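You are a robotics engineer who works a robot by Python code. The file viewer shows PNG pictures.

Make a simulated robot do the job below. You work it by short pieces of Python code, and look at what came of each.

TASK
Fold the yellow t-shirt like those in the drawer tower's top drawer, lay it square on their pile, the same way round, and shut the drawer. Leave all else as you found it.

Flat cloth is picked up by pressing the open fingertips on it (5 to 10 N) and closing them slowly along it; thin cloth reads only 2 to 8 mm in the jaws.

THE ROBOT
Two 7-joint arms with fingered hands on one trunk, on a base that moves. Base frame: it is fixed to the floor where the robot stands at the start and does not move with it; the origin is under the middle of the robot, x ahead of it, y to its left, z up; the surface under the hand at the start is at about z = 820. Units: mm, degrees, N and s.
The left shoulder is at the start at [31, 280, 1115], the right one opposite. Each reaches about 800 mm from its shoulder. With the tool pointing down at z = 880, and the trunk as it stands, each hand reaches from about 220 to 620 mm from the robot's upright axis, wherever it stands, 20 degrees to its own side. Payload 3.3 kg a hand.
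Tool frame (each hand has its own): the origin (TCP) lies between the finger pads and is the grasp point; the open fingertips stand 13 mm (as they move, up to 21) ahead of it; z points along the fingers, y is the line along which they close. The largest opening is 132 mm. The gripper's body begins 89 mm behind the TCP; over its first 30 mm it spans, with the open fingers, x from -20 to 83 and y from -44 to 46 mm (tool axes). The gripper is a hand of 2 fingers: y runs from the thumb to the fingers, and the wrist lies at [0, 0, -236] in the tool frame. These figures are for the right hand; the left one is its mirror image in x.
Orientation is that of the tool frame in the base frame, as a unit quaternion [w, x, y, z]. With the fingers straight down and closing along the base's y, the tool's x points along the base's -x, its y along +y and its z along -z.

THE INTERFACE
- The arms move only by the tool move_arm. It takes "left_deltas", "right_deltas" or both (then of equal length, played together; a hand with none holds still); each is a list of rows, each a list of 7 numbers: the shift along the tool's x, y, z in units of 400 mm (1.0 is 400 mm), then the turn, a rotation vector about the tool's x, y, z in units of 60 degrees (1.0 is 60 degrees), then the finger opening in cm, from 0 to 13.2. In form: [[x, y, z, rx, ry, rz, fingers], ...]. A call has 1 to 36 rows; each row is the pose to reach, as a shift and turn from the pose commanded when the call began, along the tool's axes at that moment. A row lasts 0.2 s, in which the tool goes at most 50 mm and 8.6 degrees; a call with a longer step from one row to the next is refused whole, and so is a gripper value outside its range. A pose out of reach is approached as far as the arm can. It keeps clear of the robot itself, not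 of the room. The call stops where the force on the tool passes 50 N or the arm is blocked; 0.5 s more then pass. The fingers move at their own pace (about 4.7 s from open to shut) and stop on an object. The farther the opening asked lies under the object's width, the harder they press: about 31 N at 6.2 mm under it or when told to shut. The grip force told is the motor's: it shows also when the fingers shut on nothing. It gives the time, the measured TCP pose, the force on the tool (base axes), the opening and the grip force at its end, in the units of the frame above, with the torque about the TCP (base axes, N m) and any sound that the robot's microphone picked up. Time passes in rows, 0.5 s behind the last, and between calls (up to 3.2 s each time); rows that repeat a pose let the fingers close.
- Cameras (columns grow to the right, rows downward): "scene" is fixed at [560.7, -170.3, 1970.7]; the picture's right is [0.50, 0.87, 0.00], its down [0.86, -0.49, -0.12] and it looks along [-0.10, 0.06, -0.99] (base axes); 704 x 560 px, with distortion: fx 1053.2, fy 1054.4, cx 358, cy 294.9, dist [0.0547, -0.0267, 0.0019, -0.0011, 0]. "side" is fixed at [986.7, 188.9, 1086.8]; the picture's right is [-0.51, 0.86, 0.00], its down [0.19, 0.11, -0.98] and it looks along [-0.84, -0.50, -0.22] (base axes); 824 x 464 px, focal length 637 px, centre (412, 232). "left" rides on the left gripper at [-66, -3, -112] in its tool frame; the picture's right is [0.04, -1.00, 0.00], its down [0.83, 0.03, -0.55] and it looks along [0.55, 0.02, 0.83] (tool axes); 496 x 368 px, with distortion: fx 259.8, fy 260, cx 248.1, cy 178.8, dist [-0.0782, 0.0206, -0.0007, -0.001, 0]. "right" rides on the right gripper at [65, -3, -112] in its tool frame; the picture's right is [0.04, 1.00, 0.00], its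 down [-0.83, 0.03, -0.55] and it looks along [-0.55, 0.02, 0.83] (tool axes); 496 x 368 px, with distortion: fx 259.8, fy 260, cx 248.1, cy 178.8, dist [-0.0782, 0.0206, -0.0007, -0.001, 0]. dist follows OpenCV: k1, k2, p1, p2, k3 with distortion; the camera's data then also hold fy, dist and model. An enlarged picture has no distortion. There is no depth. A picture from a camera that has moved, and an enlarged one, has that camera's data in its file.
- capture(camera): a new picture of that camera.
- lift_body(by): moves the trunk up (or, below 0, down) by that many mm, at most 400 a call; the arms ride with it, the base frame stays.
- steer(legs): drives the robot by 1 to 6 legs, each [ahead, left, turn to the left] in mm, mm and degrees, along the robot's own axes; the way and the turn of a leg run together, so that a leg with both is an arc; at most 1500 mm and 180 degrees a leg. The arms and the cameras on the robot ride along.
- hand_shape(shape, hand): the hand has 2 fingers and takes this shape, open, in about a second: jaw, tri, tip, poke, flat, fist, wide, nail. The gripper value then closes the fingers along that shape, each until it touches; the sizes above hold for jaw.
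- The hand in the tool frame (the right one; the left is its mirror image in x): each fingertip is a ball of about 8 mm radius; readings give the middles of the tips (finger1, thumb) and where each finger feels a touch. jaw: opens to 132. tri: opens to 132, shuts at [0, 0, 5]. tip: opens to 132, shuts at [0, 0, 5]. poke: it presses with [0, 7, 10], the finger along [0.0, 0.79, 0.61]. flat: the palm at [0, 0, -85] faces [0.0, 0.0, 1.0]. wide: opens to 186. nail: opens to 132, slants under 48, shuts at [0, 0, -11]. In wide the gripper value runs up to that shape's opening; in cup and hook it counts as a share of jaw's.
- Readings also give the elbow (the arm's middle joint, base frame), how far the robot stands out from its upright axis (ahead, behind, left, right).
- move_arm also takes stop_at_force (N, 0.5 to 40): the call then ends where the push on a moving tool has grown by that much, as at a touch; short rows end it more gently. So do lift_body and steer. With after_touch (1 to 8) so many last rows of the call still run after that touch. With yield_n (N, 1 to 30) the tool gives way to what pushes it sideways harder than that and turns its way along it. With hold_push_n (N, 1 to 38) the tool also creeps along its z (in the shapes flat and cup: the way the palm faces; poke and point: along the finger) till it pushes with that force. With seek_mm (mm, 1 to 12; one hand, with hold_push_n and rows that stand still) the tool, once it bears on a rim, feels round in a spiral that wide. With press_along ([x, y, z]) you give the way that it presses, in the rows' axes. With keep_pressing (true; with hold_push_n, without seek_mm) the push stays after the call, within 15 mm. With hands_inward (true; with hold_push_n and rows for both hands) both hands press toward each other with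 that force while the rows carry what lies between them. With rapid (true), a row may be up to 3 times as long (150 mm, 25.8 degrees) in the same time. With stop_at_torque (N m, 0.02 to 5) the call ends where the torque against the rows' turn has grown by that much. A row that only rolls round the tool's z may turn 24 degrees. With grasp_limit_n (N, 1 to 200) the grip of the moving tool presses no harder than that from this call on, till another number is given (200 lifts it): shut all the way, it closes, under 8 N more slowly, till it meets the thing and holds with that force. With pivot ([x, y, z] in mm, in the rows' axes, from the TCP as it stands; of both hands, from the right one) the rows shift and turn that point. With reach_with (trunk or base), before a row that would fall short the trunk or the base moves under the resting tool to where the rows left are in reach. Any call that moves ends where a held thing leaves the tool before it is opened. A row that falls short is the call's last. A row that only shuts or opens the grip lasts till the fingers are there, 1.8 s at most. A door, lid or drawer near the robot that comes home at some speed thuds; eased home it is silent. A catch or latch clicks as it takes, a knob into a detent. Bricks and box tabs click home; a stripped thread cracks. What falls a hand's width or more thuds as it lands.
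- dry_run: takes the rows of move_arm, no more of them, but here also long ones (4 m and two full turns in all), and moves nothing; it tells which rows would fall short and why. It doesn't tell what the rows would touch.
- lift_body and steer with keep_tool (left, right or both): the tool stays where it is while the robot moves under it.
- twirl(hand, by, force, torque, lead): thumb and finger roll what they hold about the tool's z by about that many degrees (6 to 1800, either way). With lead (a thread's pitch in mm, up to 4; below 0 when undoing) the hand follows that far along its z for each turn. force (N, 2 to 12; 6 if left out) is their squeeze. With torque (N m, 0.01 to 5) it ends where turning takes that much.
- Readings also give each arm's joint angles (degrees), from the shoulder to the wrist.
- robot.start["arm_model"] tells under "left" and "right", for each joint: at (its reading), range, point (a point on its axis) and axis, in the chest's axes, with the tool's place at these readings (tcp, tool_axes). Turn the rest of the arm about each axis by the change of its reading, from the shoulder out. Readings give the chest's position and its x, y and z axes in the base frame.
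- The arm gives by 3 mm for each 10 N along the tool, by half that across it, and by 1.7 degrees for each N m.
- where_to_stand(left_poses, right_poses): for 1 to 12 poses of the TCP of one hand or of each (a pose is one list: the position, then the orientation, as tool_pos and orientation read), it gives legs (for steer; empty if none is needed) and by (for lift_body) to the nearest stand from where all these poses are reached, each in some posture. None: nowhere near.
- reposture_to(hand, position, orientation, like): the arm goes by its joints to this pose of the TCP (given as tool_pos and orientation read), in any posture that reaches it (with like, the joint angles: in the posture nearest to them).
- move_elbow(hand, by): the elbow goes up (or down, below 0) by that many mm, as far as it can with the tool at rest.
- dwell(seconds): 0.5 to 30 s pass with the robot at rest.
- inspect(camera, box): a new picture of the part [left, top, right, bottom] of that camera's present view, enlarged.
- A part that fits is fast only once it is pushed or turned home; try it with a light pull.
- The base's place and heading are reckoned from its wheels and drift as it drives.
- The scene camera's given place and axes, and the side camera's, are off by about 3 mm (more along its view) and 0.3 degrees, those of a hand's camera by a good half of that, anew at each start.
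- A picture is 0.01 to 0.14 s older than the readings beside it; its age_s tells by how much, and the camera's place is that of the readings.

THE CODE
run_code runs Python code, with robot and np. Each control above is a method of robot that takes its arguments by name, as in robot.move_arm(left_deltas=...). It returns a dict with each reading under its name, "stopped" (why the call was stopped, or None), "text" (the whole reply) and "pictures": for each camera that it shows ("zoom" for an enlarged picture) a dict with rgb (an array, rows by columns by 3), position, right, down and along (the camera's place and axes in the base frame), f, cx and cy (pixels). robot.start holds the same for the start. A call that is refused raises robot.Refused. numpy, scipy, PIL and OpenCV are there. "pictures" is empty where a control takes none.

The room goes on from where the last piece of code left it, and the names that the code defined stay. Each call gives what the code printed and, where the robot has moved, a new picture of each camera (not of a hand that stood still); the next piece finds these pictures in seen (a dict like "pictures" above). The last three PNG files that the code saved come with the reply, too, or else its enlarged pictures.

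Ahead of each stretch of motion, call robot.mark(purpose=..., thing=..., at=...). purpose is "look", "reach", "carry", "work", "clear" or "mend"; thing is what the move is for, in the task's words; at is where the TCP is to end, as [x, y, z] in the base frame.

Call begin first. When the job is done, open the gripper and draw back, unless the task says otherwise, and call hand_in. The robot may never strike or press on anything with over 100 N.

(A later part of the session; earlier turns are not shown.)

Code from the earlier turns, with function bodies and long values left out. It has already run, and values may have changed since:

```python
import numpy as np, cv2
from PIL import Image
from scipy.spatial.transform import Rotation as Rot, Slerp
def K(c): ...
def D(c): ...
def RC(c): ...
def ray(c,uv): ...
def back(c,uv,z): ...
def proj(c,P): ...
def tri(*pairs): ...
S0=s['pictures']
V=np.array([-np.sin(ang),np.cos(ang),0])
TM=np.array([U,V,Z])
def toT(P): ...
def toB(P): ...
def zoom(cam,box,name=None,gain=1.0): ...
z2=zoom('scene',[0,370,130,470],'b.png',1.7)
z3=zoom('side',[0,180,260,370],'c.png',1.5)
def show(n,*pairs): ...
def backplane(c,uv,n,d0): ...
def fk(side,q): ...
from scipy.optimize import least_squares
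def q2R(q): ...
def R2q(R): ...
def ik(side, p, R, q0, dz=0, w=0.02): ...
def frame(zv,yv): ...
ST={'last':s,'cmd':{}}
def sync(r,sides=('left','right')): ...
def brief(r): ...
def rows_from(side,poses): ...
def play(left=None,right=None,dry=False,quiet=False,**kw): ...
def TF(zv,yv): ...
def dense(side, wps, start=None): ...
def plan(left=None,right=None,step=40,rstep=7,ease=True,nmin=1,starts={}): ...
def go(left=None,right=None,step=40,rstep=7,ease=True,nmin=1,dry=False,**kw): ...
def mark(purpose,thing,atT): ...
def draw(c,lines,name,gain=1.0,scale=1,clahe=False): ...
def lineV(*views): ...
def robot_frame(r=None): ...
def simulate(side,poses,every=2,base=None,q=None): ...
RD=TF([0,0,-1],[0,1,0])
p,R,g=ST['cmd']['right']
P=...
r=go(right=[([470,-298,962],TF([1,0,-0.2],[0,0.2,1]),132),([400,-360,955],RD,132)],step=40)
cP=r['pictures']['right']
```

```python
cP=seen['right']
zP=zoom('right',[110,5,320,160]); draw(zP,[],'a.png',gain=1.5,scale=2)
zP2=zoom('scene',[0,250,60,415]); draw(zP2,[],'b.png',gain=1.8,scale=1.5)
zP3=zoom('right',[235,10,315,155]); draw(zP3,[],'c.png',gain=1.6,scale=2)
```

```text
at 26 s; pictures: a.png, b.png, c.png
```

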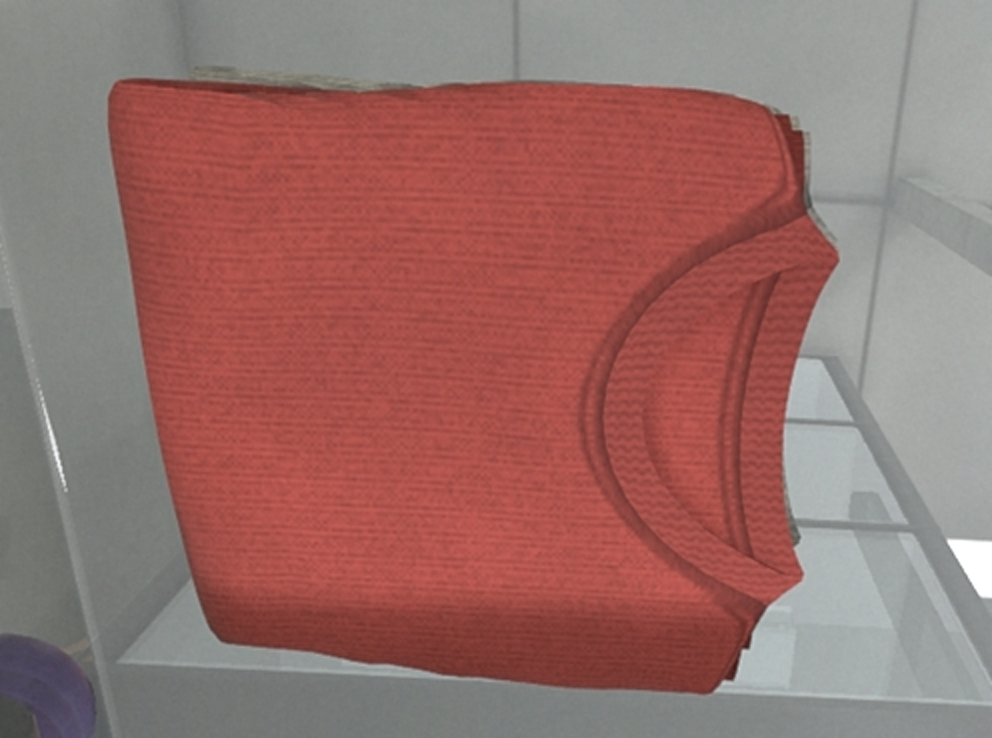

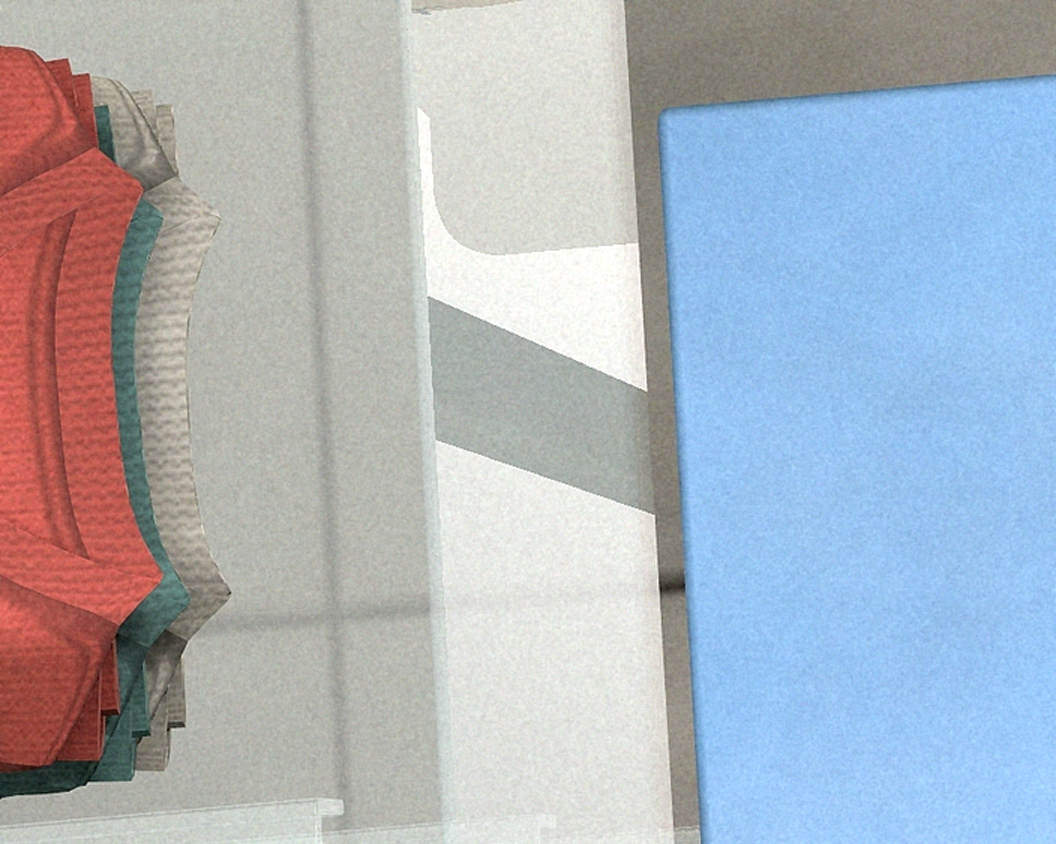

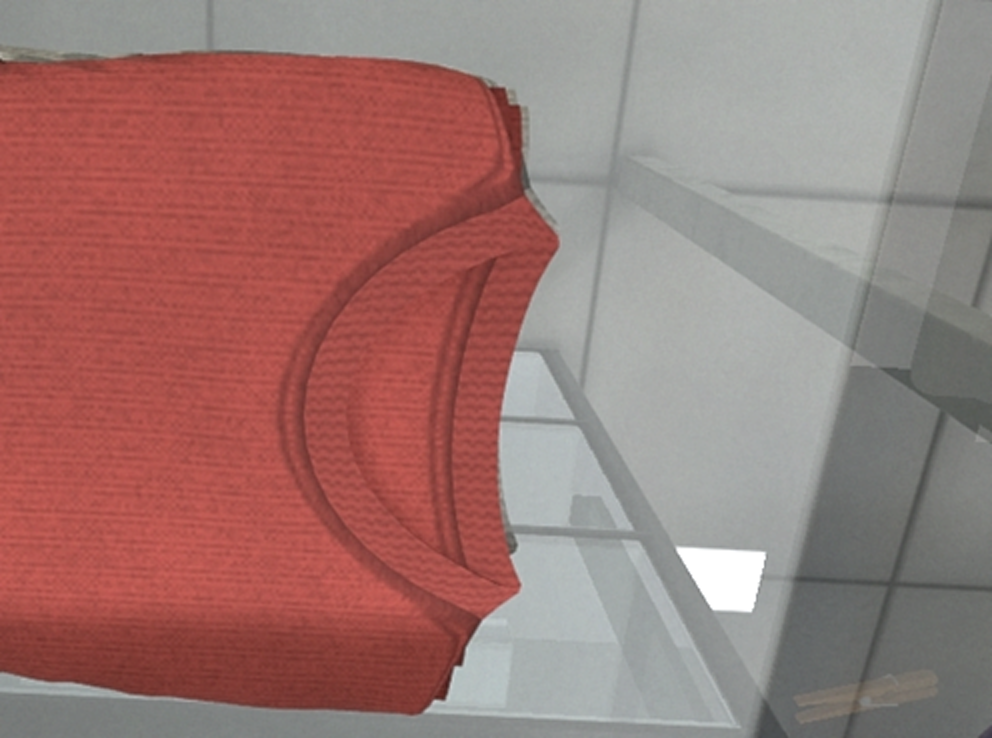

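```python
def px(p,sc): return ((p[0]+.5)/sc-.5,(p[1]+.5)/sc-.5)
a=show('collar tip near',(zP,px((838,258),2)),(zP2,px((143,188),1.5)))
b=show('collar tip far',(zP,px((803,574),2)),(zP2,px((163,579),1.5)))
a=show('collar base near',(zP,px((806,213),2)),(zP2,px((97,148),1.5)))
b=show('collar base far',(zP,px((766,603),2)),(zP2,px((119,624),1.5)))
out=[(113,82),(260,95),(520,83),(700,90),(775,112),(806,213),(838,258),(783,420),(803,574),(766,603),(712,692),(500,675),(222,641),(150,380),(645,410),(605,410)]
for zz in (745,765): print(zz,toT(back(zP,[px(p,2) for p in out],zz))[:,:2].round().tolist())
print('tower edge',toT(back(cP,[(125,232),(370,246)],880)),'table',toT(back(cP,[(443,90),(495,91)],818)))
zS=zoom('side',[200,260,360,330],'a.png',1.5)
zP4=zoom('right',[120,10,230,50]); draw(zP4,[],'b.png',gain=1.6,scale=2)
```

```text
collar tip near base [ 217.4 -444.4  706.6] T [ 384.  -311.9  706.6] [3.4, 3.4]
collar tip far base [ 301.7 -483.1  706. ] T [ 476.7 -311.6  706. ] [3.1, 3.1]
collar base near base [ 203.4 -449.3  706.5] T [ 373.4 -322.2  706.5] [3.6, 3.6]
collar base far base [ 306.2 -497.1  706.3] T [ 486.7 -322.4  706.3] [2.7, 2.7]
745 [[346.0, -489.0], [347.0, -455.0], [343.0, -394.0], [342.0, -352.0], [346.0, -334.0], [367.0, -325.0], [376.0, -316.0], [416.0, -325.0], [459.0, -315.0], [469.0, -325.0], [499.0, -339.0], [496.0, -404.0], [488.0, -487.0], [413.0, -494.0], [415.0, -362.0], [416.0, -373.0]]
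765 [[346.0, -481.0], [347.0, -450.0], [342.0, -392.0], [342.0, -353.0], [345.0, -336.0], [365.0, -327.0], [374.0, -318.0], [411.0, -328.0], [452.0, -318.0], [460.0, -327.0], [488.0, -340.0], [486.0, -401.0], [479.0, -479.0], [408.0, -485.0], [410.0, -362.0], [411.0, -372.0]]
tower edge [[ 529.9 -481.1  880. ]
 [ 538.6 -223.3  880. ]] table [[ 387.1 -170.2  818. ]
 [ 384.3 -115.7  818. ]]
at 26 s; pictures: a.png, b.png
```

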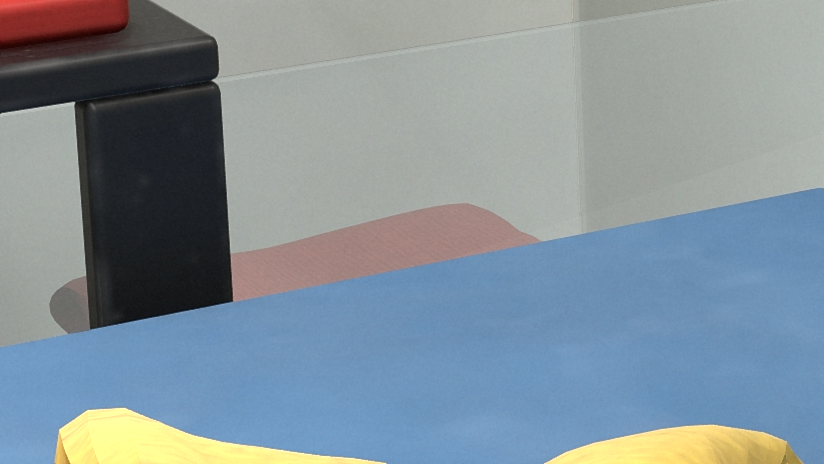

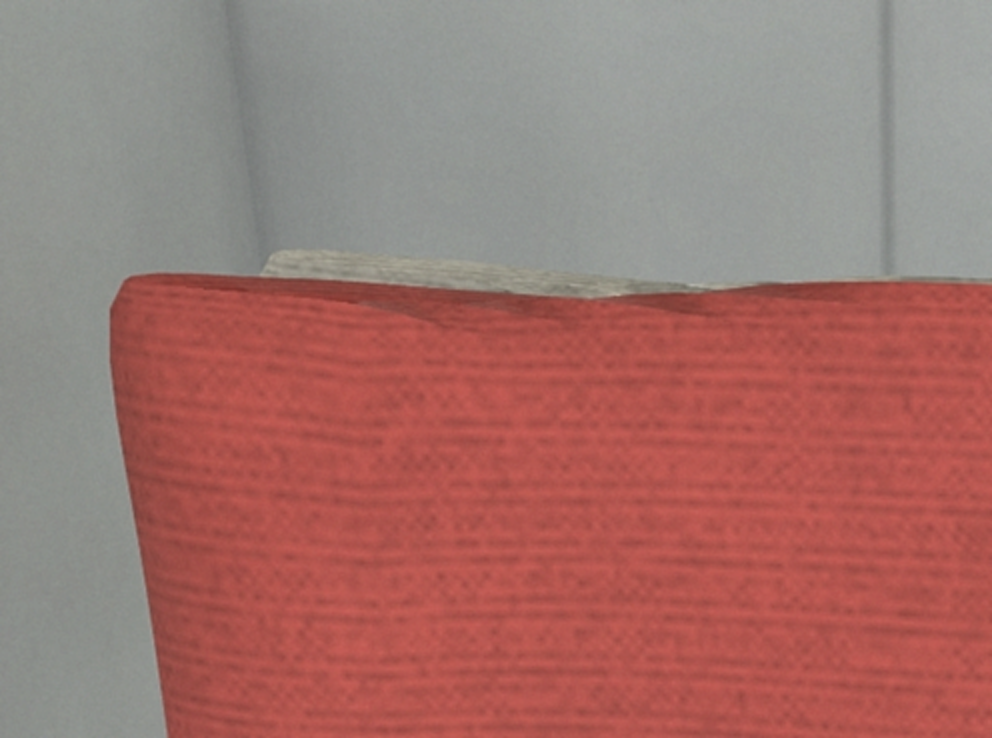

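```python
im=cv2.resize(S0['right']['rgb'][0:230,190:496],None,fx=3.2,fy=3.2,interpolation=cv2.INTER_CUBIC); Image.fromarray(im).save('a.png')
print('leg?',toT(back(S0['right'],[(430,147),(232,30)],0)))
zl=zoom('left',[0,0,496,200],'b.png',1.2)
c=seen['side']
for vv in (87+0,87+90): print('column',toT(backplane(c,[(607,283),(660,315),(572,380),(662,425),(650,268),(562,120),(562,160)],V,vv)))
zh=zoom('scene',[240,350,500,560]); draw(zh,[],'c.png',gain=1.15,scale=1.5)
```

```text
leg? [[ 432.4 1001.8    0. ]
 [ 430.6 -136.9    0. ]]
column [[ 174.9   87.   850. ]
 [  55.8   87.   783. ]
 [ 230.2   87.   732.4]
 [  26.7   87.   605.8]
 [  87.8   87.   855.9]
 [ 271.9   87.  1055.8]
 [ 268.6   87.  1011.1]]
column [[ 290.5  177.   892.7]
 [ 192.9  177.   837.8]
 [ 335.8  177.   796.3]
 [ 169.   177.   692.5]
 [ 219.1  177.   897.5]
 [ 370.   177.  1061.4]
 [ 367.3  177.  1024.8]]
at 26 s; pictures: a.png, b.png, c.png
```

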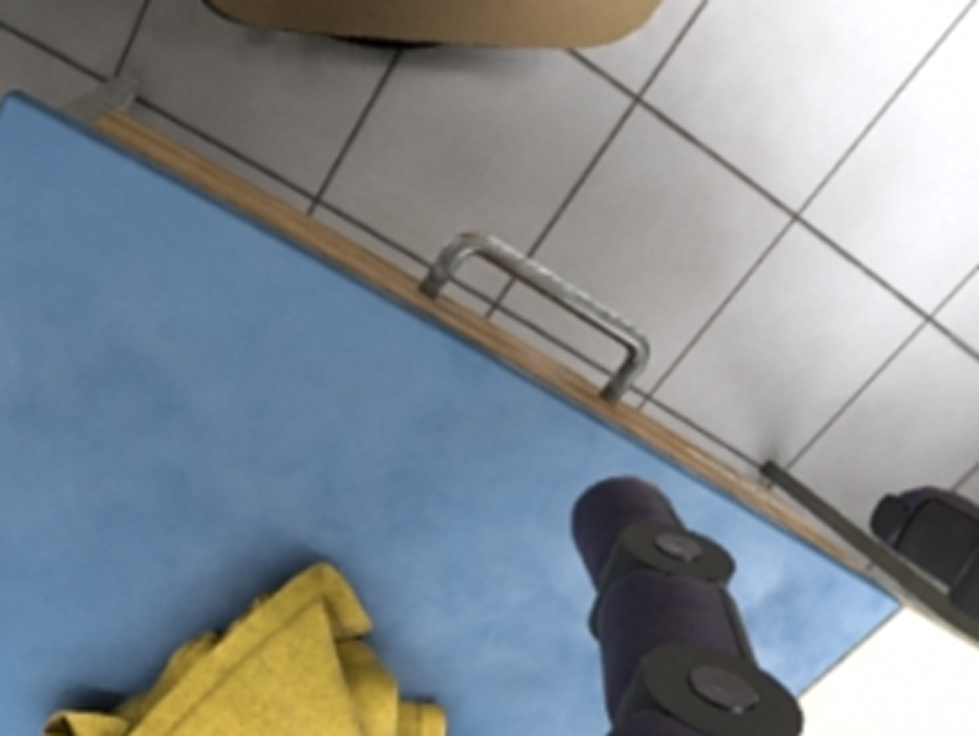

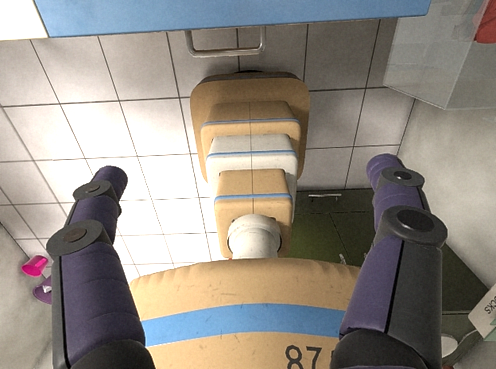

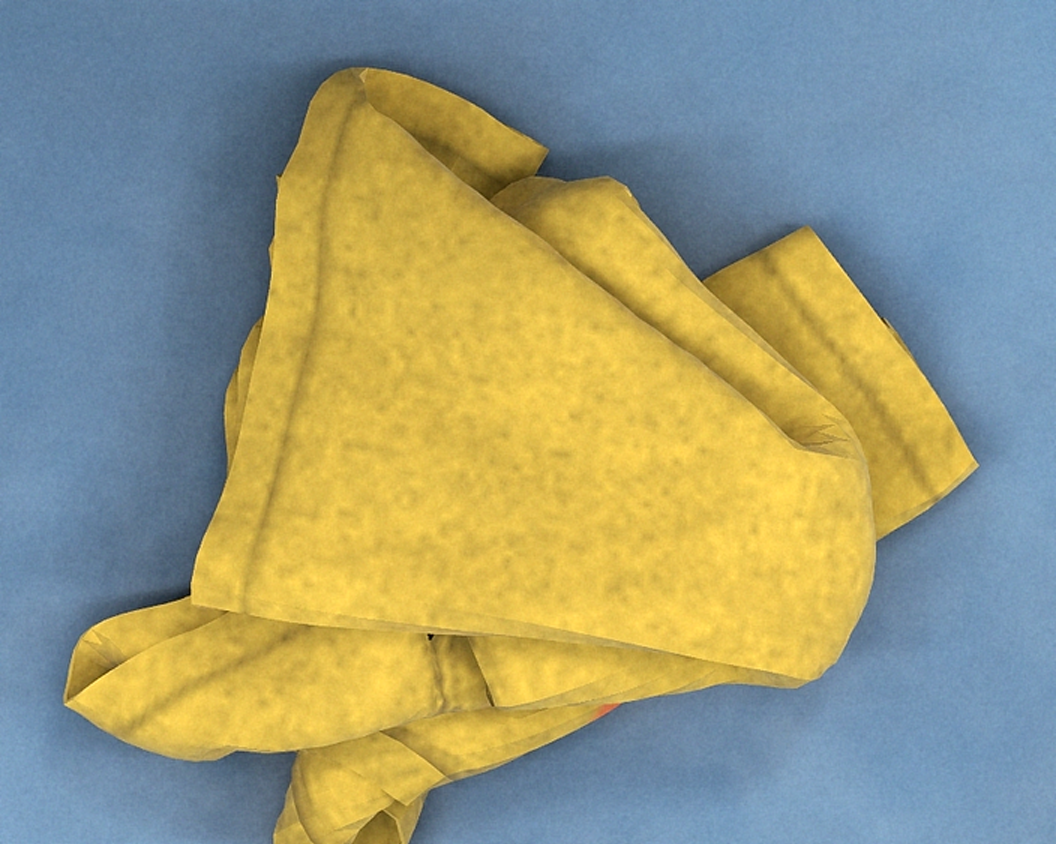

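```python
zs=zoom('side',[120,310,400,464]); draw(zs,[],'a.png',gain=1.2,scale=1.3)
A=show('A',(zh,px((192,603),1.5)),(zs,(272,84)))
B=show('B',(zh,px((548,150),1.5)),(zs,(724,218)))
show('sleeve tip',(zh,px((979,465),1.5)),(zs,(617,450)))
show('sleeve tip2',(zh,px((808,227),1.5)),(zs,(758,312)))
show('sleeve2 tip',(zh,px((65,703),1.5)),(zs,(145,140)))
def reachmap(side,dz,tilt,lean,z=825,yaw=0):
    sg=-1 if side=='right' else 1
    Rm=Rot.from_euler('x',-sg*lean,degrees=True).as_matrix()@Rot.from_euler('y',-tilt,degrees=True).as_matrix()@Rot.from_euler('z',yaw,degrees=True).as_matrix()@frame([0,0,-1],[-1,0,0])
    print(side,'dz',dz,'tilt',tilt,'lean',lean,np.round(Rm[:,2],2).tolist())
    for y in (300,200,100,0,-100,-200):
        row=''
        q=np.array([120,10,-125,90,-60,30,0.])
        for x in range(200,760,40):
            q2,e,pts=ik(side,[x,sg*y,z],Rm,[120,10,-125,90,-60,30,0.],dz,w=0.005)
            row+='  # ' if e<1.5 else '  . '
        print('%5d'%y,row)
print('     ',''.join('%4d'%x for x in range(200,760,40)))
for dz,t,l in ((0,0,0),(90,0,0),(90,30,0),(90,30,25),(90,0,30)): reachmap('right',dz,t,l)
```

```text
A base [ 592.9 -272.6  859.2] T [652.6   1.8 859.2] [4.2, 4.2]
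B base [ 537.7 -133.6  823.2] T [544.  104.7 823.2] [4.8, 4.8]
sleeve tip base [666.1 -76.3 828.9] T [636.5 210.7 828.9] [5.0, 5.0]
sleeve tip2 base [590.4 -84.4 828.5] T [571.2 171.5 828.5] [4.0, 4.0]
sleeve2 tip base [ 602.5 -319.3  833.2] T [680.9 -36.6 833.2] [0.2, 0.2]
       200 240 280 320 360 400 440 480 520 560 600 640 680 720
right dz 0 tilt 0 lean 0 [0.0, 0.0, -1.0]
  300   .   .   #   #   #   #   #   #   #   .   .   .   .   . 
  200   .   .   #   #   #   #   #   #   #   .   .   .   .   . 
  100   #   #   #   #   #   #   #   #   #   .   .   .   .   . 
    0   #   #   #   #   #   #   #   .   .   .   .   .   .   . 
 -100   .   .   .   .   .   .   .   .   .   .   .   .   .   . 
 -200   .   .   .   .   .   .   .   .   .   .   .   .   .   . 
right dz 90 tilt 0 lean 0 [0.0, 0.0, -1.0]
  300   .   #   #   #   #   #   #   #   #   .   .   .   .   . 
  200   #   #   #   #   #   #   #   #   #   .   .   .   .   . 
  100   #   #   #   #   #   #   #   #   .   .   .   .   .   . 
    0   #   #   #   #   #   #   .   .   .   .   .   .   .   . 
 -100   .   .   .   .   .   .   .   .   .   .   .   .   .   . 
 -200   .   .   .   .   .   .   .   .   .   .   .   .   .   . 
right dz 90 tilt 30 lean 0 [0.5, 0.0, -0.87]
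  300   .   .   .   #   #   #   #   #   #   #   #   #   #   . 
  200   .   .   .   #   #   #   #   #   #   #   #   #   .   . 
  100   .   .   .   #   #   #   #   #   #   #   #   #   .   . 
    0   .   .   .   .   #   #   #   #   #   #   #   .   .   . 
 -100   .   .   .   .   #   #   #   .   .   .   .   .   .   . 
 -200   .   .   .   .   .   .   .   .   .   .   .   .   .   . 
right dz 90 tilt 30 lean 25 [0.5, 0.37, -0.78]
  300   #   #   #   #   #   #   #   #   #   #   #   #   .   . 
  200   .   .   #   #   #   #   #   #   #   #   #   #   #   . 
  100   .   #   #   #   #   #   #   #   #   #   #   #   .   . 
    0   .   .   #   #   #   #   #   #   #   #   #   #   .   . 
 -100   .   .   #   #   #   #   #   #   #   #   .   .   .   . 
 -200   #   #   #   #   #   #   .   .   .   .   .   .   .   . 
right dz 90 tilt 0 lean 30 [0.0, 0.5, -0.87]
  300   #   #   #   #   #   #   #   #   #   .   .   .   .   . 
  200   #   #   #   #   #   #   #   #   #   #   .   .   .   . 
  100   #   #   #   #   #   #   #   #   #   #   .   .   .   . 
    0   #   #   #   #   #   #   #   #   #   .   .   .   .   . 
 -100   #   #   #   #   #   #   #   #   .   .   .   .   .   . 
 -200   #   #   #   #   .   .   .   .   .   .   .   .   .   .
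at 26 s; pictures: a.png
```

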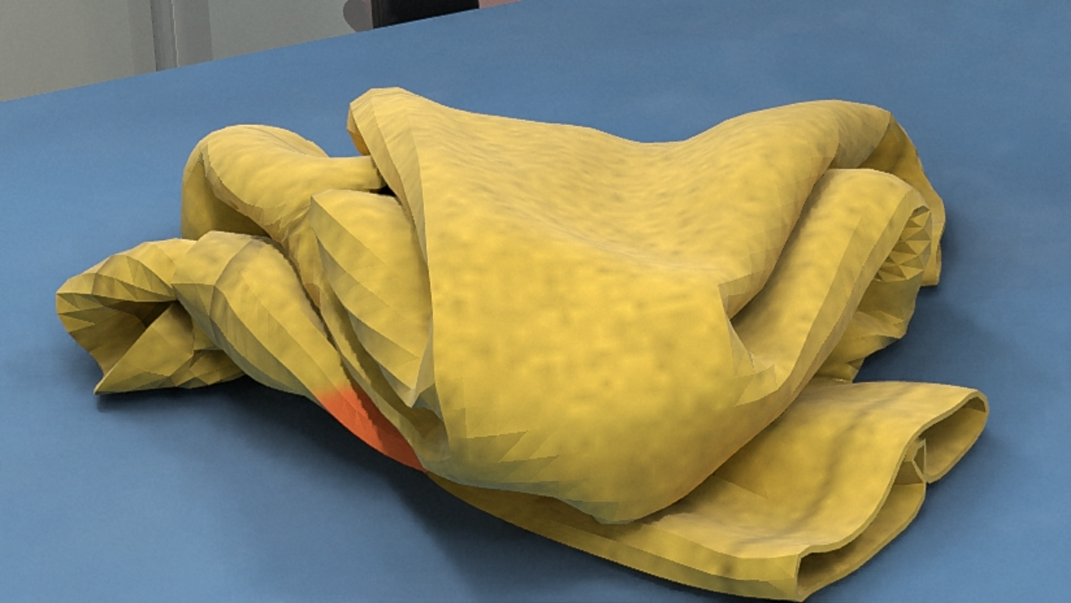

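```python
o,Rb,dz=robot_frame(); d=Rb.T@(toB([190,150,0])-o); print(d)
mark('reach','yellow t-shirt',[617,-298,956])
r=robot.steer(legs=[[float(d[0]),float(d[1]),0]]); sync(r); brief(r); print(toT(robot_frame()[0]))
```

```text
[216.3  63.9   0. ]
t 28.5 stopped None base [232.7, 55.9, -25.6] chest [240.3, 52.0, 1205.3]
  left T [ 533.6  147.4 1125.7] z [-0.0, 0.0, -1.0] y [0.01, 1.0, 0.0] F(T) [-0.1 -0.  -0.2] open 131.9 grip 0.0 q [146, -14, -116, 77, -61, 60, -86] elb [ 387.  336. 1424.]
  right T [ 613.  -300.3  956.3] z [0.0, -0.0, -1.0] y [0.0, 1.0, -0.0] F(T) [-0.5 -0.3  0.1] open 131.7 grip 0.1 q [114, 48, -117, 77, -84, 16, 25] elb [ 408. -331. 1276.]
[187.7 148.5   0. ]
at 28 s; pictures: scene, right, left, side
```

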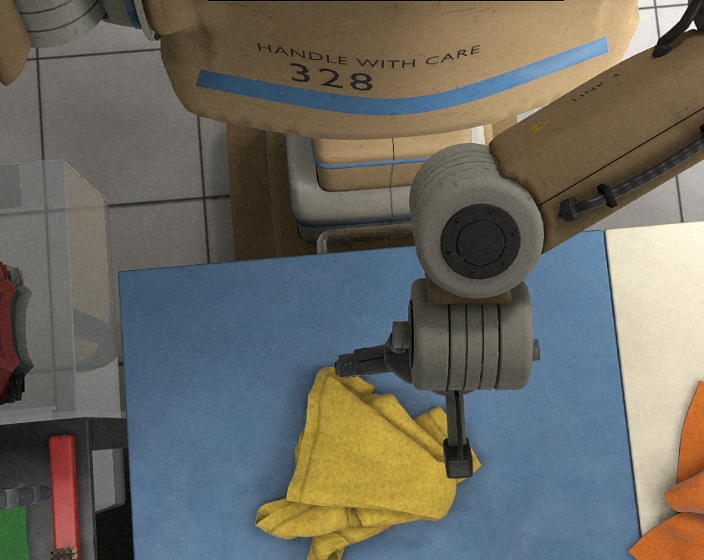

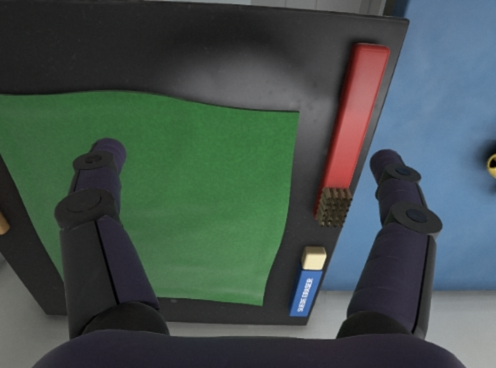

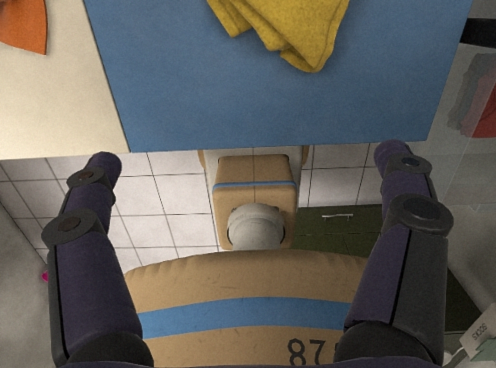

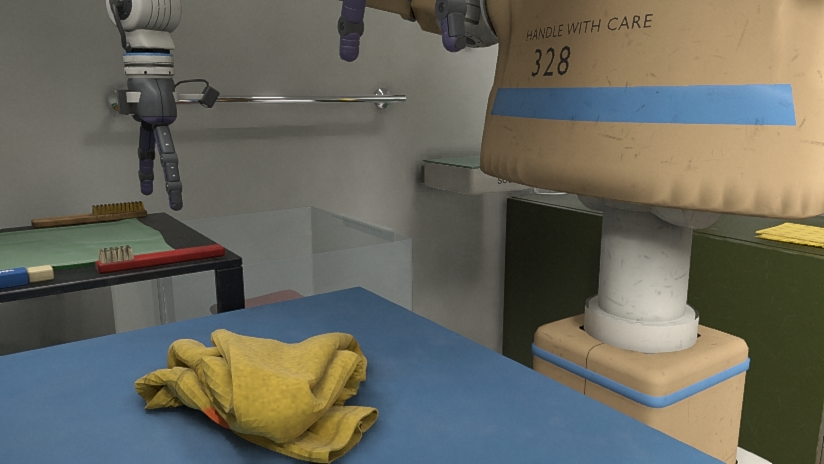

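```python
def tips(side,r=None):
    r=r or ST['last']; return np.array(r[side+'_tool_pos'])+np.array(r[side+'_fingertips'])@q2R(r[side+'_orientation']).T
tp=np.r_[tips('left'),tips('right')]
print(toT(tp)); print(proj(seen['side'],tp)); print(proj(seen['scene'],tp))
c=seen['left']; print('left cam: corners',toT(back(c,[(426,140),(130,152),(72,0),(472,0),(47,54)],818)))
print('scene',toT(back(seen['scene'],[(119.5,272),(605,230),(700,380)],818)))
c=seen['right']; print('right cam tower corner',toT(back(c,[(409,21),(308,324)],880)))
def tile(cs,name,marks=None,w=500):
    ims=[]
    for i,c in enumerate(cs):
        im=c['rgb'].copy()
        if marks is not None:
            for uv in proj(c,marks): 
                if np.all(np.abs(uv)<5000): cv2.drawMarker(im,(int(round(uv[0])),int(round(uv[1]))),(255,0,0),cv2.MARKER_CROSS,14,1)
        ims.append(im)
    H=max(i.shape[0] for i in ims); ims=[np.pad(i,((0,H-i.shape[0]),(0,0),(0,0))) for i in ims]
    Image.fromarray(np.hstack(ims)).save(name)
k1=zoom('side',[110,150,210,230]);k2=zoom('side',[320,0,490,80]); k3=zoom('scene',[320,340,380,390]); k4=zoom('scene',[0,470,70,520])
tile([k1,k2],'a.png',tp); tile([k3,k4],'b.png',tp)
```

```text
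[[ 534.5  221.5 1121.3]
 [ 532.2   72.7 1120.3]
 [ 613.3 -226.4  951.2]
 [ 612.5 -375.3  952.1]]
[[449.8  40.5]
 [348.6  52.6]
 [178.1 202.7]
 [150.7 187.4]]
[[ 526.4  346.2]
 [ 342.4  359.4]
 [  37.7  483.1]
 [-122.9  497.6]]
left cam: corners [[ 388.8 -169.2  818. ]
 [ 391.8  373.9  818. ]
 [ 631.   387.2  818. ]
 [ 603.8 -169.1  818. ]
 [ 566.5  454.9  818. ]]
scene [[ 397.5 -166.5  818. ]
 [ 397.6  371.8  818. ]
 [ 570.6  454.9  818. ]]
right cam tower corner [[ 546.4 -198.7  880. ]
 [ 919.1 -201.1  880. ]]
at 28 s; pictures: a.png, b.png
```

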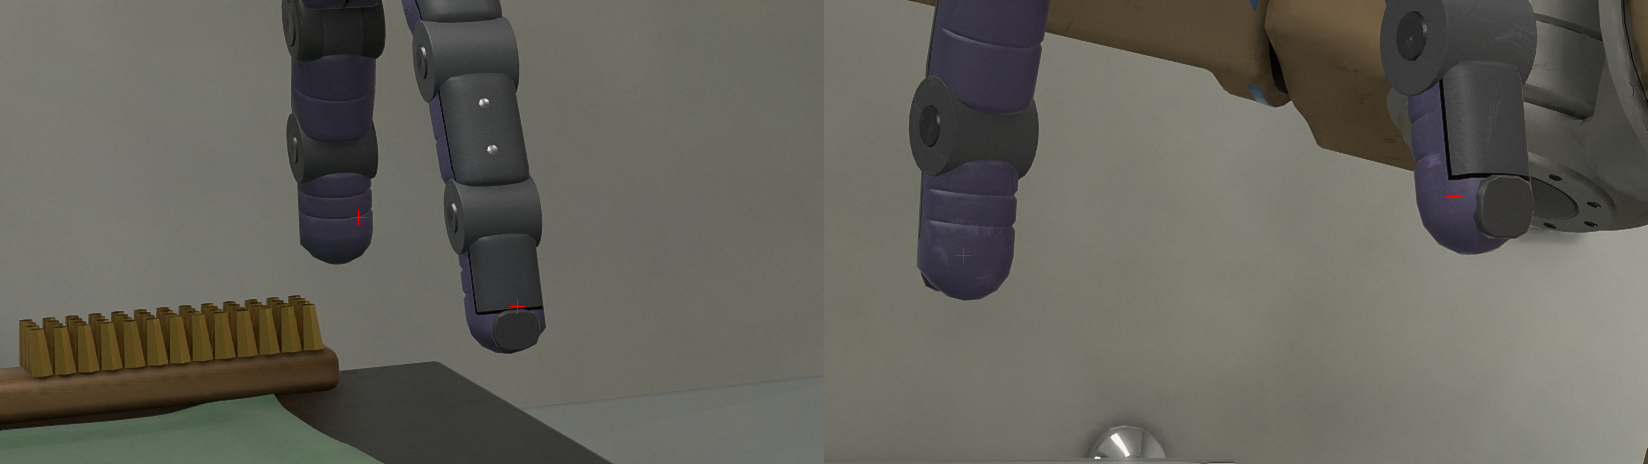

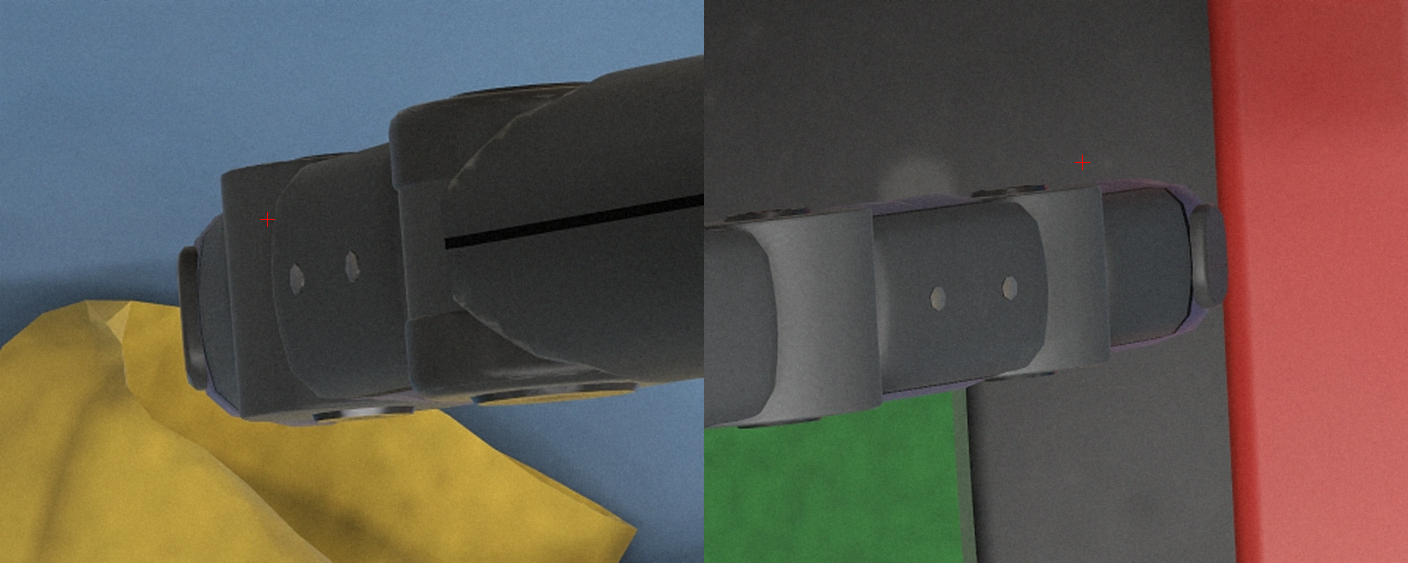

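```python
kl=zoom('left',[190,0,360,100],'a.png',1.2)
kl2=zoom('left',[100,120,460,170])
OBS=[] # (camname, cam, uv, point id or xyz, sigma_mm)
OBS+=[('side',k1,(505,314),tp[2]),('side',k1,(336,228),tp[3]),('side',k2,(142,251),tp[1]),('side',k2,(645,199),tp[0]),('scene',k3,(298,310),tp[1]),('scene',k4,(431,262),tp[2])]
cl=seen['left'];cr=seen['right']
OBS+=[('side',S0['side'],(360,287),'tc'),('scene',S0['scene'],(119.5,272),'tc'),('h',cl,(426,140),'tc'),('scene',S0['scene'],(605,230),'sc'),('h',cl,(130,152),'sc'),
 ('scene',z2,(476,265),'tw'),('side',z3,(590,187),'tw'),('h',cr,(408,21),'tw'),('scene',S0['scene'],(700,380),'or'),('h',cl,(47,54),'or'),
 ('scene',zh,px((979,465),1.5),'s1'),('side',zs,(617,450),'s1'),('scene',zh,px((808,227),1.5),'s2'),('side',zs,(760,308),'s2'),('h',cl,(232,37),'s2'),('scene',zh,px((548,150),1.5),'B'),('h',cl,(269,50),'B'),('side',zs,(722,218),'B')]
def corr(c,x,piv):
    Rr=Rot.from_rotvec(np.radians(x[3:6])).as_matrix(); d=dict(c)
    d['position']=np.array(c['position'])+x[:3]
    for k in('right','down','along'): d[k]=Rr@np.array(c[k])
    return d
def odo(c,x):
    Rr=Rot.from_euler('z',x[2],degrees=True).as_matrix(); d=dict(c); pv=np.array([232.,56,0])
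    d['position']=Rr@(np.array(c['position'])-pv)+pv+np.array([x[0],x[1],0])
    for k in('right','down','along'): d[k]=Rr@np.array(c[k])
    return d
def fixc(name,c,X):
    if name=='scene': return odo(corr(c,X[0:6],None),X[12:15])
    if name=='side': return odo(corr(c,X[6:12],None),X[12:15])
    return c
def bundle(OBS):
    ids=sorted({o[3] for o in OBS if isinstance(o[3],str)})
    P0=np.array([tri(*[(o[1],o[2]) for o in OBS if isinstance(o[3],str) and o[3]==i])[0] for i in ids])
    def f(x):
        X=x[:15];P=x[15:].reshape(-1,3);res=[]
        for n,c,uv,pt in OBS:
            cc=fixc(n,c,X);p=P[ids.index(pt)] if isinstance(pt,str) else pt
            d=ray(cc,uv)[0];w=p-cc['position'];res+=list((w-d*(w@d))/(2. if n=='h' else 1.))
        return np.r_[res,X/np.array([3,3,5,.3,.3,.3,4,4,3,.3,.3,.3,10,10,1.])]
    r=least_squares(f,np.r_[np.zeros(15),P0.ravel()])
    print(np.round(r.x[:15],2).tolist()); print(dict(zip(ids,toT(r.x[15:].reshape(-1,3)).round(1).tolist()))); print(np.linalg.norm(r.fun[:-15].reshape(-1,3),axis=1))
    return r.x[:15]
XC=bundle(OBS)
_zoom=zoom
def zoom(cam,box,name=None,gain=1.0): return fixc(cam,_zoom(cam,box,name,gain),XC)
def cap(cam): return fixc(cam,robot.capture(camera=cam)['pictures'][cam],XC)
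zh=fixc('scene',zh,XC);zs=fixc('side',zs,XC)
A=show('A',(zh,px((192,603),1.5)),(zs,(272,84)))
B=show('B',(zh,px((548,150),1.5)),(zs,(724,218)))
```

```text
[-1.98, 0.23, 9.24, 0.25, 0.03, 0.17, 3.39, -0.2, 0.12, -0.23, -0.19, -0.11, -0.77, 1.3, -0.7]
{'B': [542.8, 105.4, 823.5], 'or': [567.1, 460.6, 810.8], 's1': [635.7, 209.0, 829.0], 's2': [569.0, 169.8, 829.0], 'sc': [391.4, 376.3, 815.6], 'tc': [387.2, -167.4, 817.1], 'tw': [544.9, -196.7, 879.2]}
[0.1 0.6 0.6 0.8 0.7 1.3 0.3 0.4 1.3 0.3 0.7 0.6 0.4 1.2 0.3 0.6 0.5 0.5 0.2 0.1 0.4 3.  6.4 0.4]
A base [ 588.7 -273.8  859.6] T [649.3  -1.  859.6] [0.7, 0.7]
B base [ 534.3 -134.   822.5] T [541.1 102.9 822.5] [0.5, 0.5]
at 28 s; pictures: a.png
```

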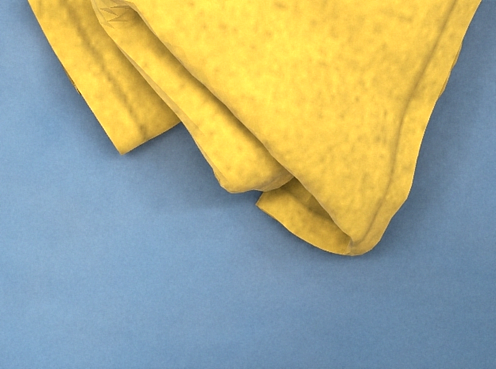

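```python
OBS=[o for o in OBS if not (o[0]=='h' and isinstance(o[3],str) and o[3] in('B','s2'))]+[('h',kl,(256,205),'B'),('h',kl,(123,155),'s2')]
zh0=[o[1] for o in OBS if isinstance(o[3],str) and o[3]=='s1' and o[0]=='scene'][0]; zs0=[o[1] for o in OBS if isinstance(o[3],str) and o[3]=='s1' and o[0]=='side'][0]
XC=bundle(OBS); zh=fixc('scene',zh0,XC);zs=fixc('side',zs0,XC)
A=toT(show('A',(zh,px((192,603),1.5)),(zs,(272,84))))
B=toT(show('B',(zh,px((548,150),1.5)),(zs,(724,218))))
def HR(az,tilt,lean=0):
    # az: direction (deg from U) toward which the tool tilts, also the closing direction; tool x = az-90
    R=Rot.from_euler('z',az,degrees=True).as_matrix()@Rot.from_euler('x',lean,degrees=True).as_matrix()@Rot.from_euler('y',-tilt,degrees=True).as_matrix()@frame([0,0,-1],[-1,0,0])
    return TM.T@R
RA=HR(67,50); RB=HR(-23,20,-12)
print(toT(RA.T).round(2).tolist(),toT(RB.T).round(2).tolist())
GA=np.array([637,20,864.]);GB=np.array([542,88,826.])
P=plan(right=[(GA-100*toT(RA[:,2]),RA,44),(GA,None,44)],left=[(GB-110*toT(RB[:,2]),RB,44),(GB,None,44)])
simulate('right',P['right'],4);simulate('left',P['left'],4);play(**P,dry=True)
```

```text
[-1.01, 0.92, 5.75, 0.12, 0.2, 0.16, 1.77, -1.37, 0.43, -0.22, -0.21, -0.11, -0.1, 1.6, -0.66]
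{'B': [540.5, 101.1, 822.1], 'or': [566.3, 454.9, 818.0], 's1': [634.5, 206.9, 828.2], 's2': [568.0, 168.1, 828.6], 'sc': [391.8, 372.9, 818.9], 'tc': [386.8, -168.7, 816.8], 'tw': [544.6, -197.6, 879.4]}
[0.2 0.6 0.6 0.8 0.2 0.5 0.2 0.3 1.  0.2 0.3 0.6 0.2 1.2 0.  0.1 0.5 0.5 0.1 0.1 0.3 0.2 0.5 0.3]
A base [ 587.4 -274.8  859.4] T [648.5  -2.5 859.4] [0.5, 0.5]
B base [ 532.7 -135.3  822. ] T [540.2 101.1 822. ] [0.6, 0.6]
[[0.92, -0.39, 0.0], [-0.25, -0.59, -0.77], [0.3, 0.71, -0.64]] [[-0.38, -0.9, 0.21], [-0.89, 0.3, -0.33], [0.24, -0.31, -0.92]]
0 [ 613. -300.  956.] [ 116.   51. -116.   83.  -83.   14.   25.] 0.0 elb [ 406. -346. 1273.]
4 [ 610. -287.  956.] [ 119.   63. -115.  103.  -75.    3.   10.] 0.0 elb [ 360. -382. 1262.]
8 [ 609. -256.  954.] [ 119.   73. -115.  116.  -64.   -5.  -12.] 0.0 elb [ 321. -404. 1243.]
12 [ 608. -210.  950.] [ 115.   79. -116.  123.  -50.   -7.  -41.] 0.0 elb [ 297. -414. 1224.]
16 [ 607. -154.  944.] [ 109.   78. -118.  123.  -35.   -3.  -70.] 0.0 elb [ 300. -413. 1215.]
20 [607. -90. 935.] [ 103.   70. -120.  119.  -23.    5.  -95.] 0.0 elb [ 338. -399. 1212.]
24 [622. -11. 896.] [  93.   54. -120.  109.  -14.    5. -107.] 0.0 elb [ 409. -355. 1192.]
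26 [637.  20. 864.] [  87.   46. -119.  102.  -10.    3. -106.] 0.0 elb [ 436. -325. 1170.]
0 [ 532.  147. 1126.] [ 147.  -12. -114.   80.  -62.   58.  -83.] 0.0 elb [ 399.  340. 1424.]
4 [ 525.  147. 1117.] [ 143.   -5. -106.   88.  -63.   49.  -66.] 0.0 elb [ 418.  372. 1419.]
8 [ 520.  145. 1097.] [ 137.   -0. -101.   97.  -63.   38.  -49.] 0.0 elb [ 439.  398. 1404.]
12 [ 517.  141. 1064.] [131.   3. -98. 105. -61.  27. -31.] 0.0 elb [ 459.  413. 1382.]
16 [ 516.  136. 1020.] [125.   4. -99. 112. -59.  13. -15.] 0.0 elb [ 478.  416. 1354.]
20 [516. 128. 964.] [ 117.    1. -104.  117.  -57.   -3.   -1.] 0.0 elb [ 496.  404. 1317.]
24 [529. 105. 873.] [ 103.   -5. -113.  107.  -52.  -17.   -1.] 0.0 elb [ 511.  371. 1245.]
26 [542.  88. 826.] [  96.   -9. -118.   96.  -46.  -18.   -8.] 0.0 elb [ 509.  354. 1208.]
every row is in reach
left fingertips at the last pose, as now bent (base frame): [[479.0, -101.0, 797.0], [581.0, -197.0, 847.0]]
right fingertips at the last pose, as now bent (base frame): [[554.0, -279.0, 803.0], [625.0, -214.0, 917.0]]
at 28 s; pictures: scene, side
```

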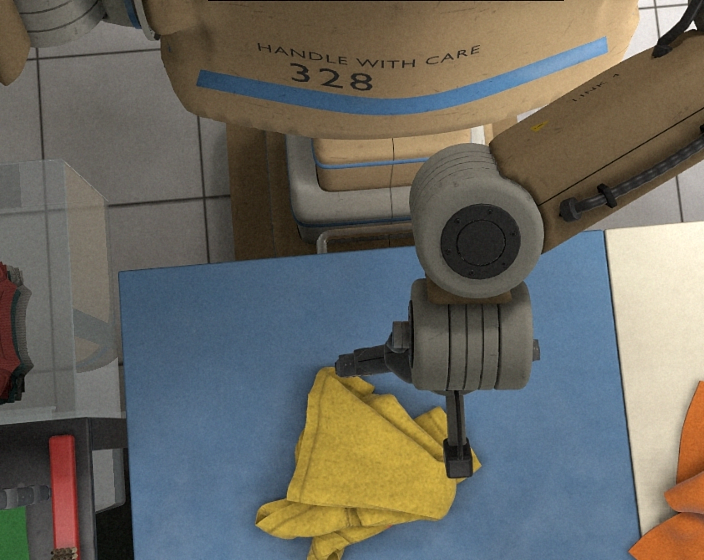

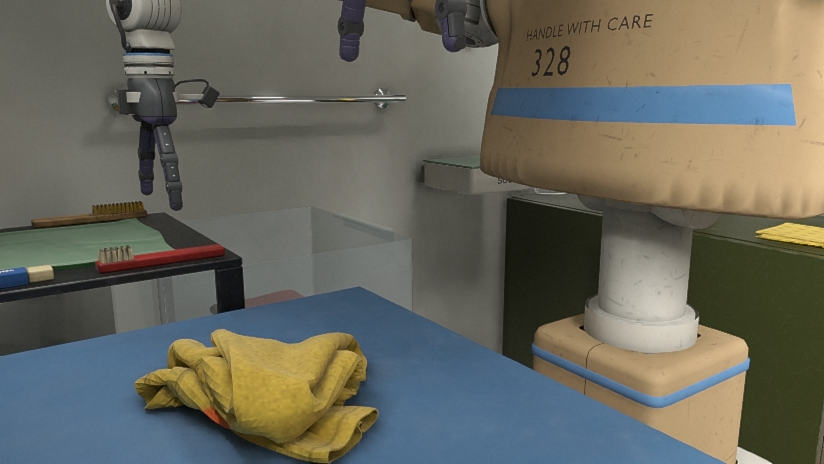

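```python
mark('reach','yellow t-shirt',GA)
Rm=Slerp([0,1],Rot.from_matrix([ST['cmd']['right'][1],RA]))(0.55).as_matrix()
Lm=Slerp([0,1],Rot.from_matrix([ST['cmd']['left'][1],RB]))(0.55).as_matrix()
r=go(right=[([610,-190,990],Rm,44),(GA-85*toT(RA[:,2]),RA,44)],left=[([520,140,1020],Lm,44),(GB-100*toT(RB[:,2]),RB,44)])
za=zoom('right',[150,60,350,230]); draw(za,[[GA],[A]],'a.png',gain=1.2,scale=2)
zb=zoom('left',[150,60,350,230]); draw(zb,[[GB],[B]],'b.png',gain=1.1,scale=2)
```

```text
t 34.4 stopped None base [232.3, 56.0, -25.6] chest [240.6, 52.7, 1206.5]
  left T [517.6 121.  918.6] z [0.23, -0.32, -0.92] y [-0.89, 0.3, -0.33] F(T) [ 0.3  0.1 -0.2] open 42.6 grip 0.1 q [107, -1, -107, 114, -57, -13, 3] elb [ 497.  397. 1276.]
  right T [610.8 -39.4 917.9] z [0.3, 0.71, -0.64] y [-0.25, -0.59, -0.77] F(T) [-0.1  0.  -0.3] open 44.1 grip 0.1 q [96, 60, -120, 111, -17, 9, -107] elb [ 374. -370. 1208.]
   left joints allow a turn about the tool's z of [180.0, -170.0]
   right joints allow a turn about the tool's z of [280.0, -70.0]
at 34 s; pictures: scene, right, left, side, a.png, b.png
```

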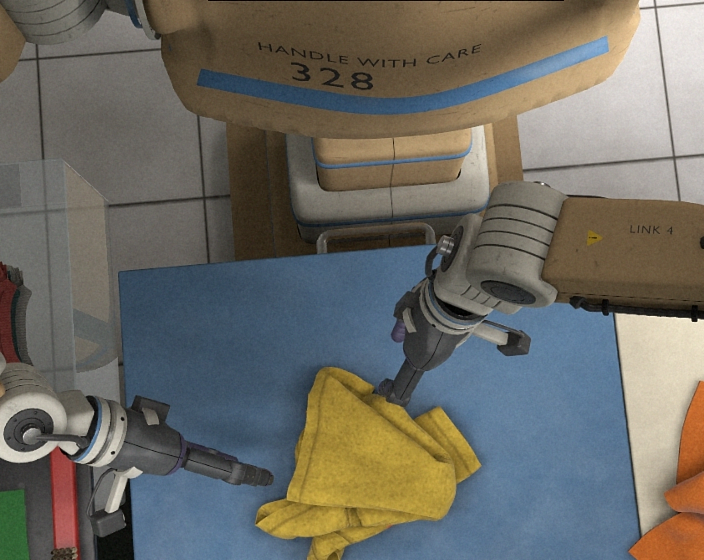

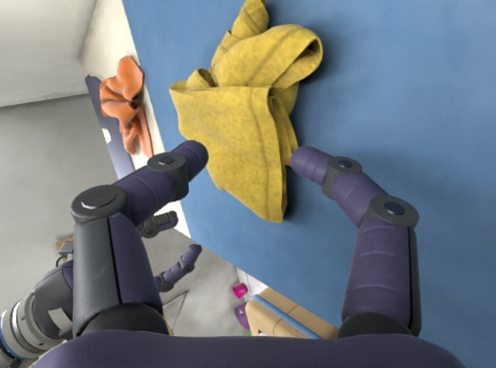

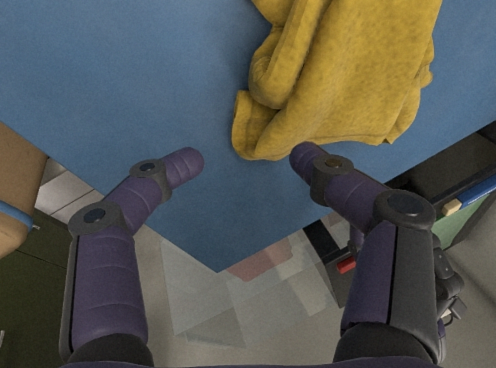

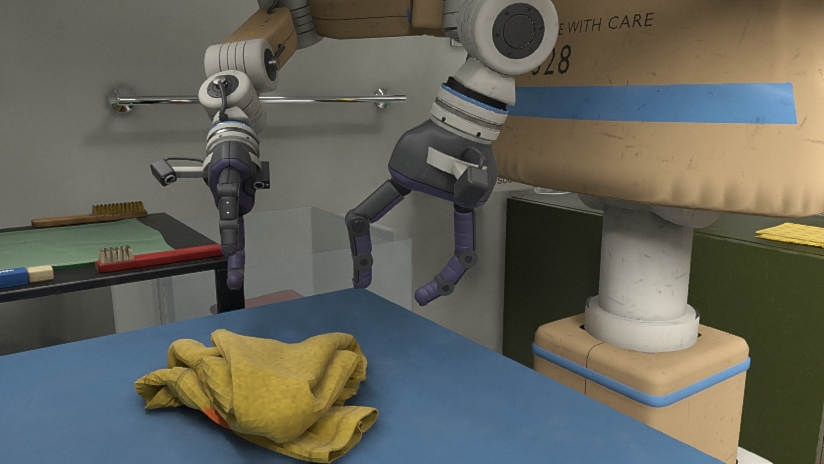

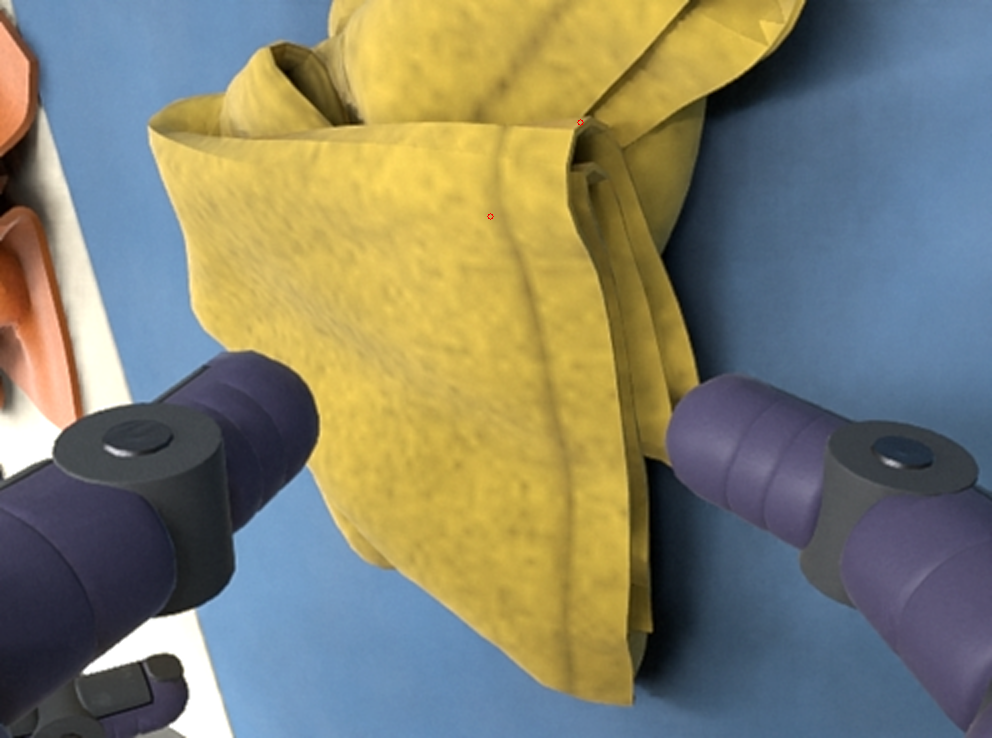

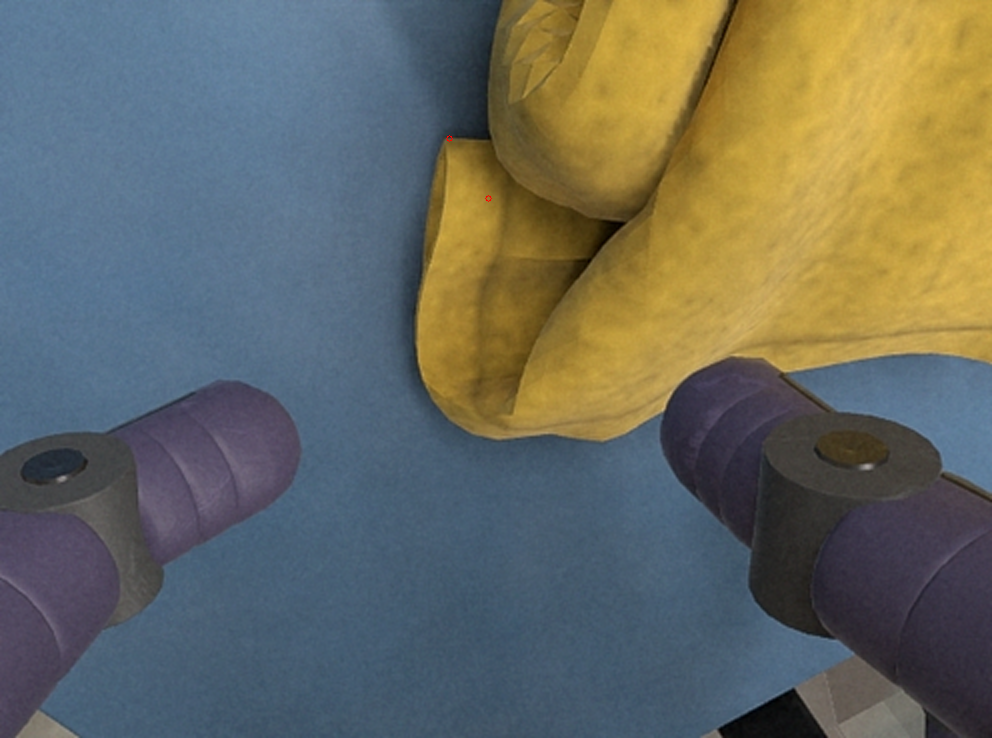

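```python
za2=zoom('right',[245,65,325,150]); draw(za2,[],'a.png',gain=1.3,scale=2)
zb2=zoom('left',[220,75,330,170]); draw(zb2,[],'b.png',gain=1.3,scale=2)
zb3=zoom('left',[230,0,460,170]); draw(zb3,[],'c.png',gain=1.3,scale=2)
```

```text
at 34 s; pictures: a.png, b.png, c.png
```

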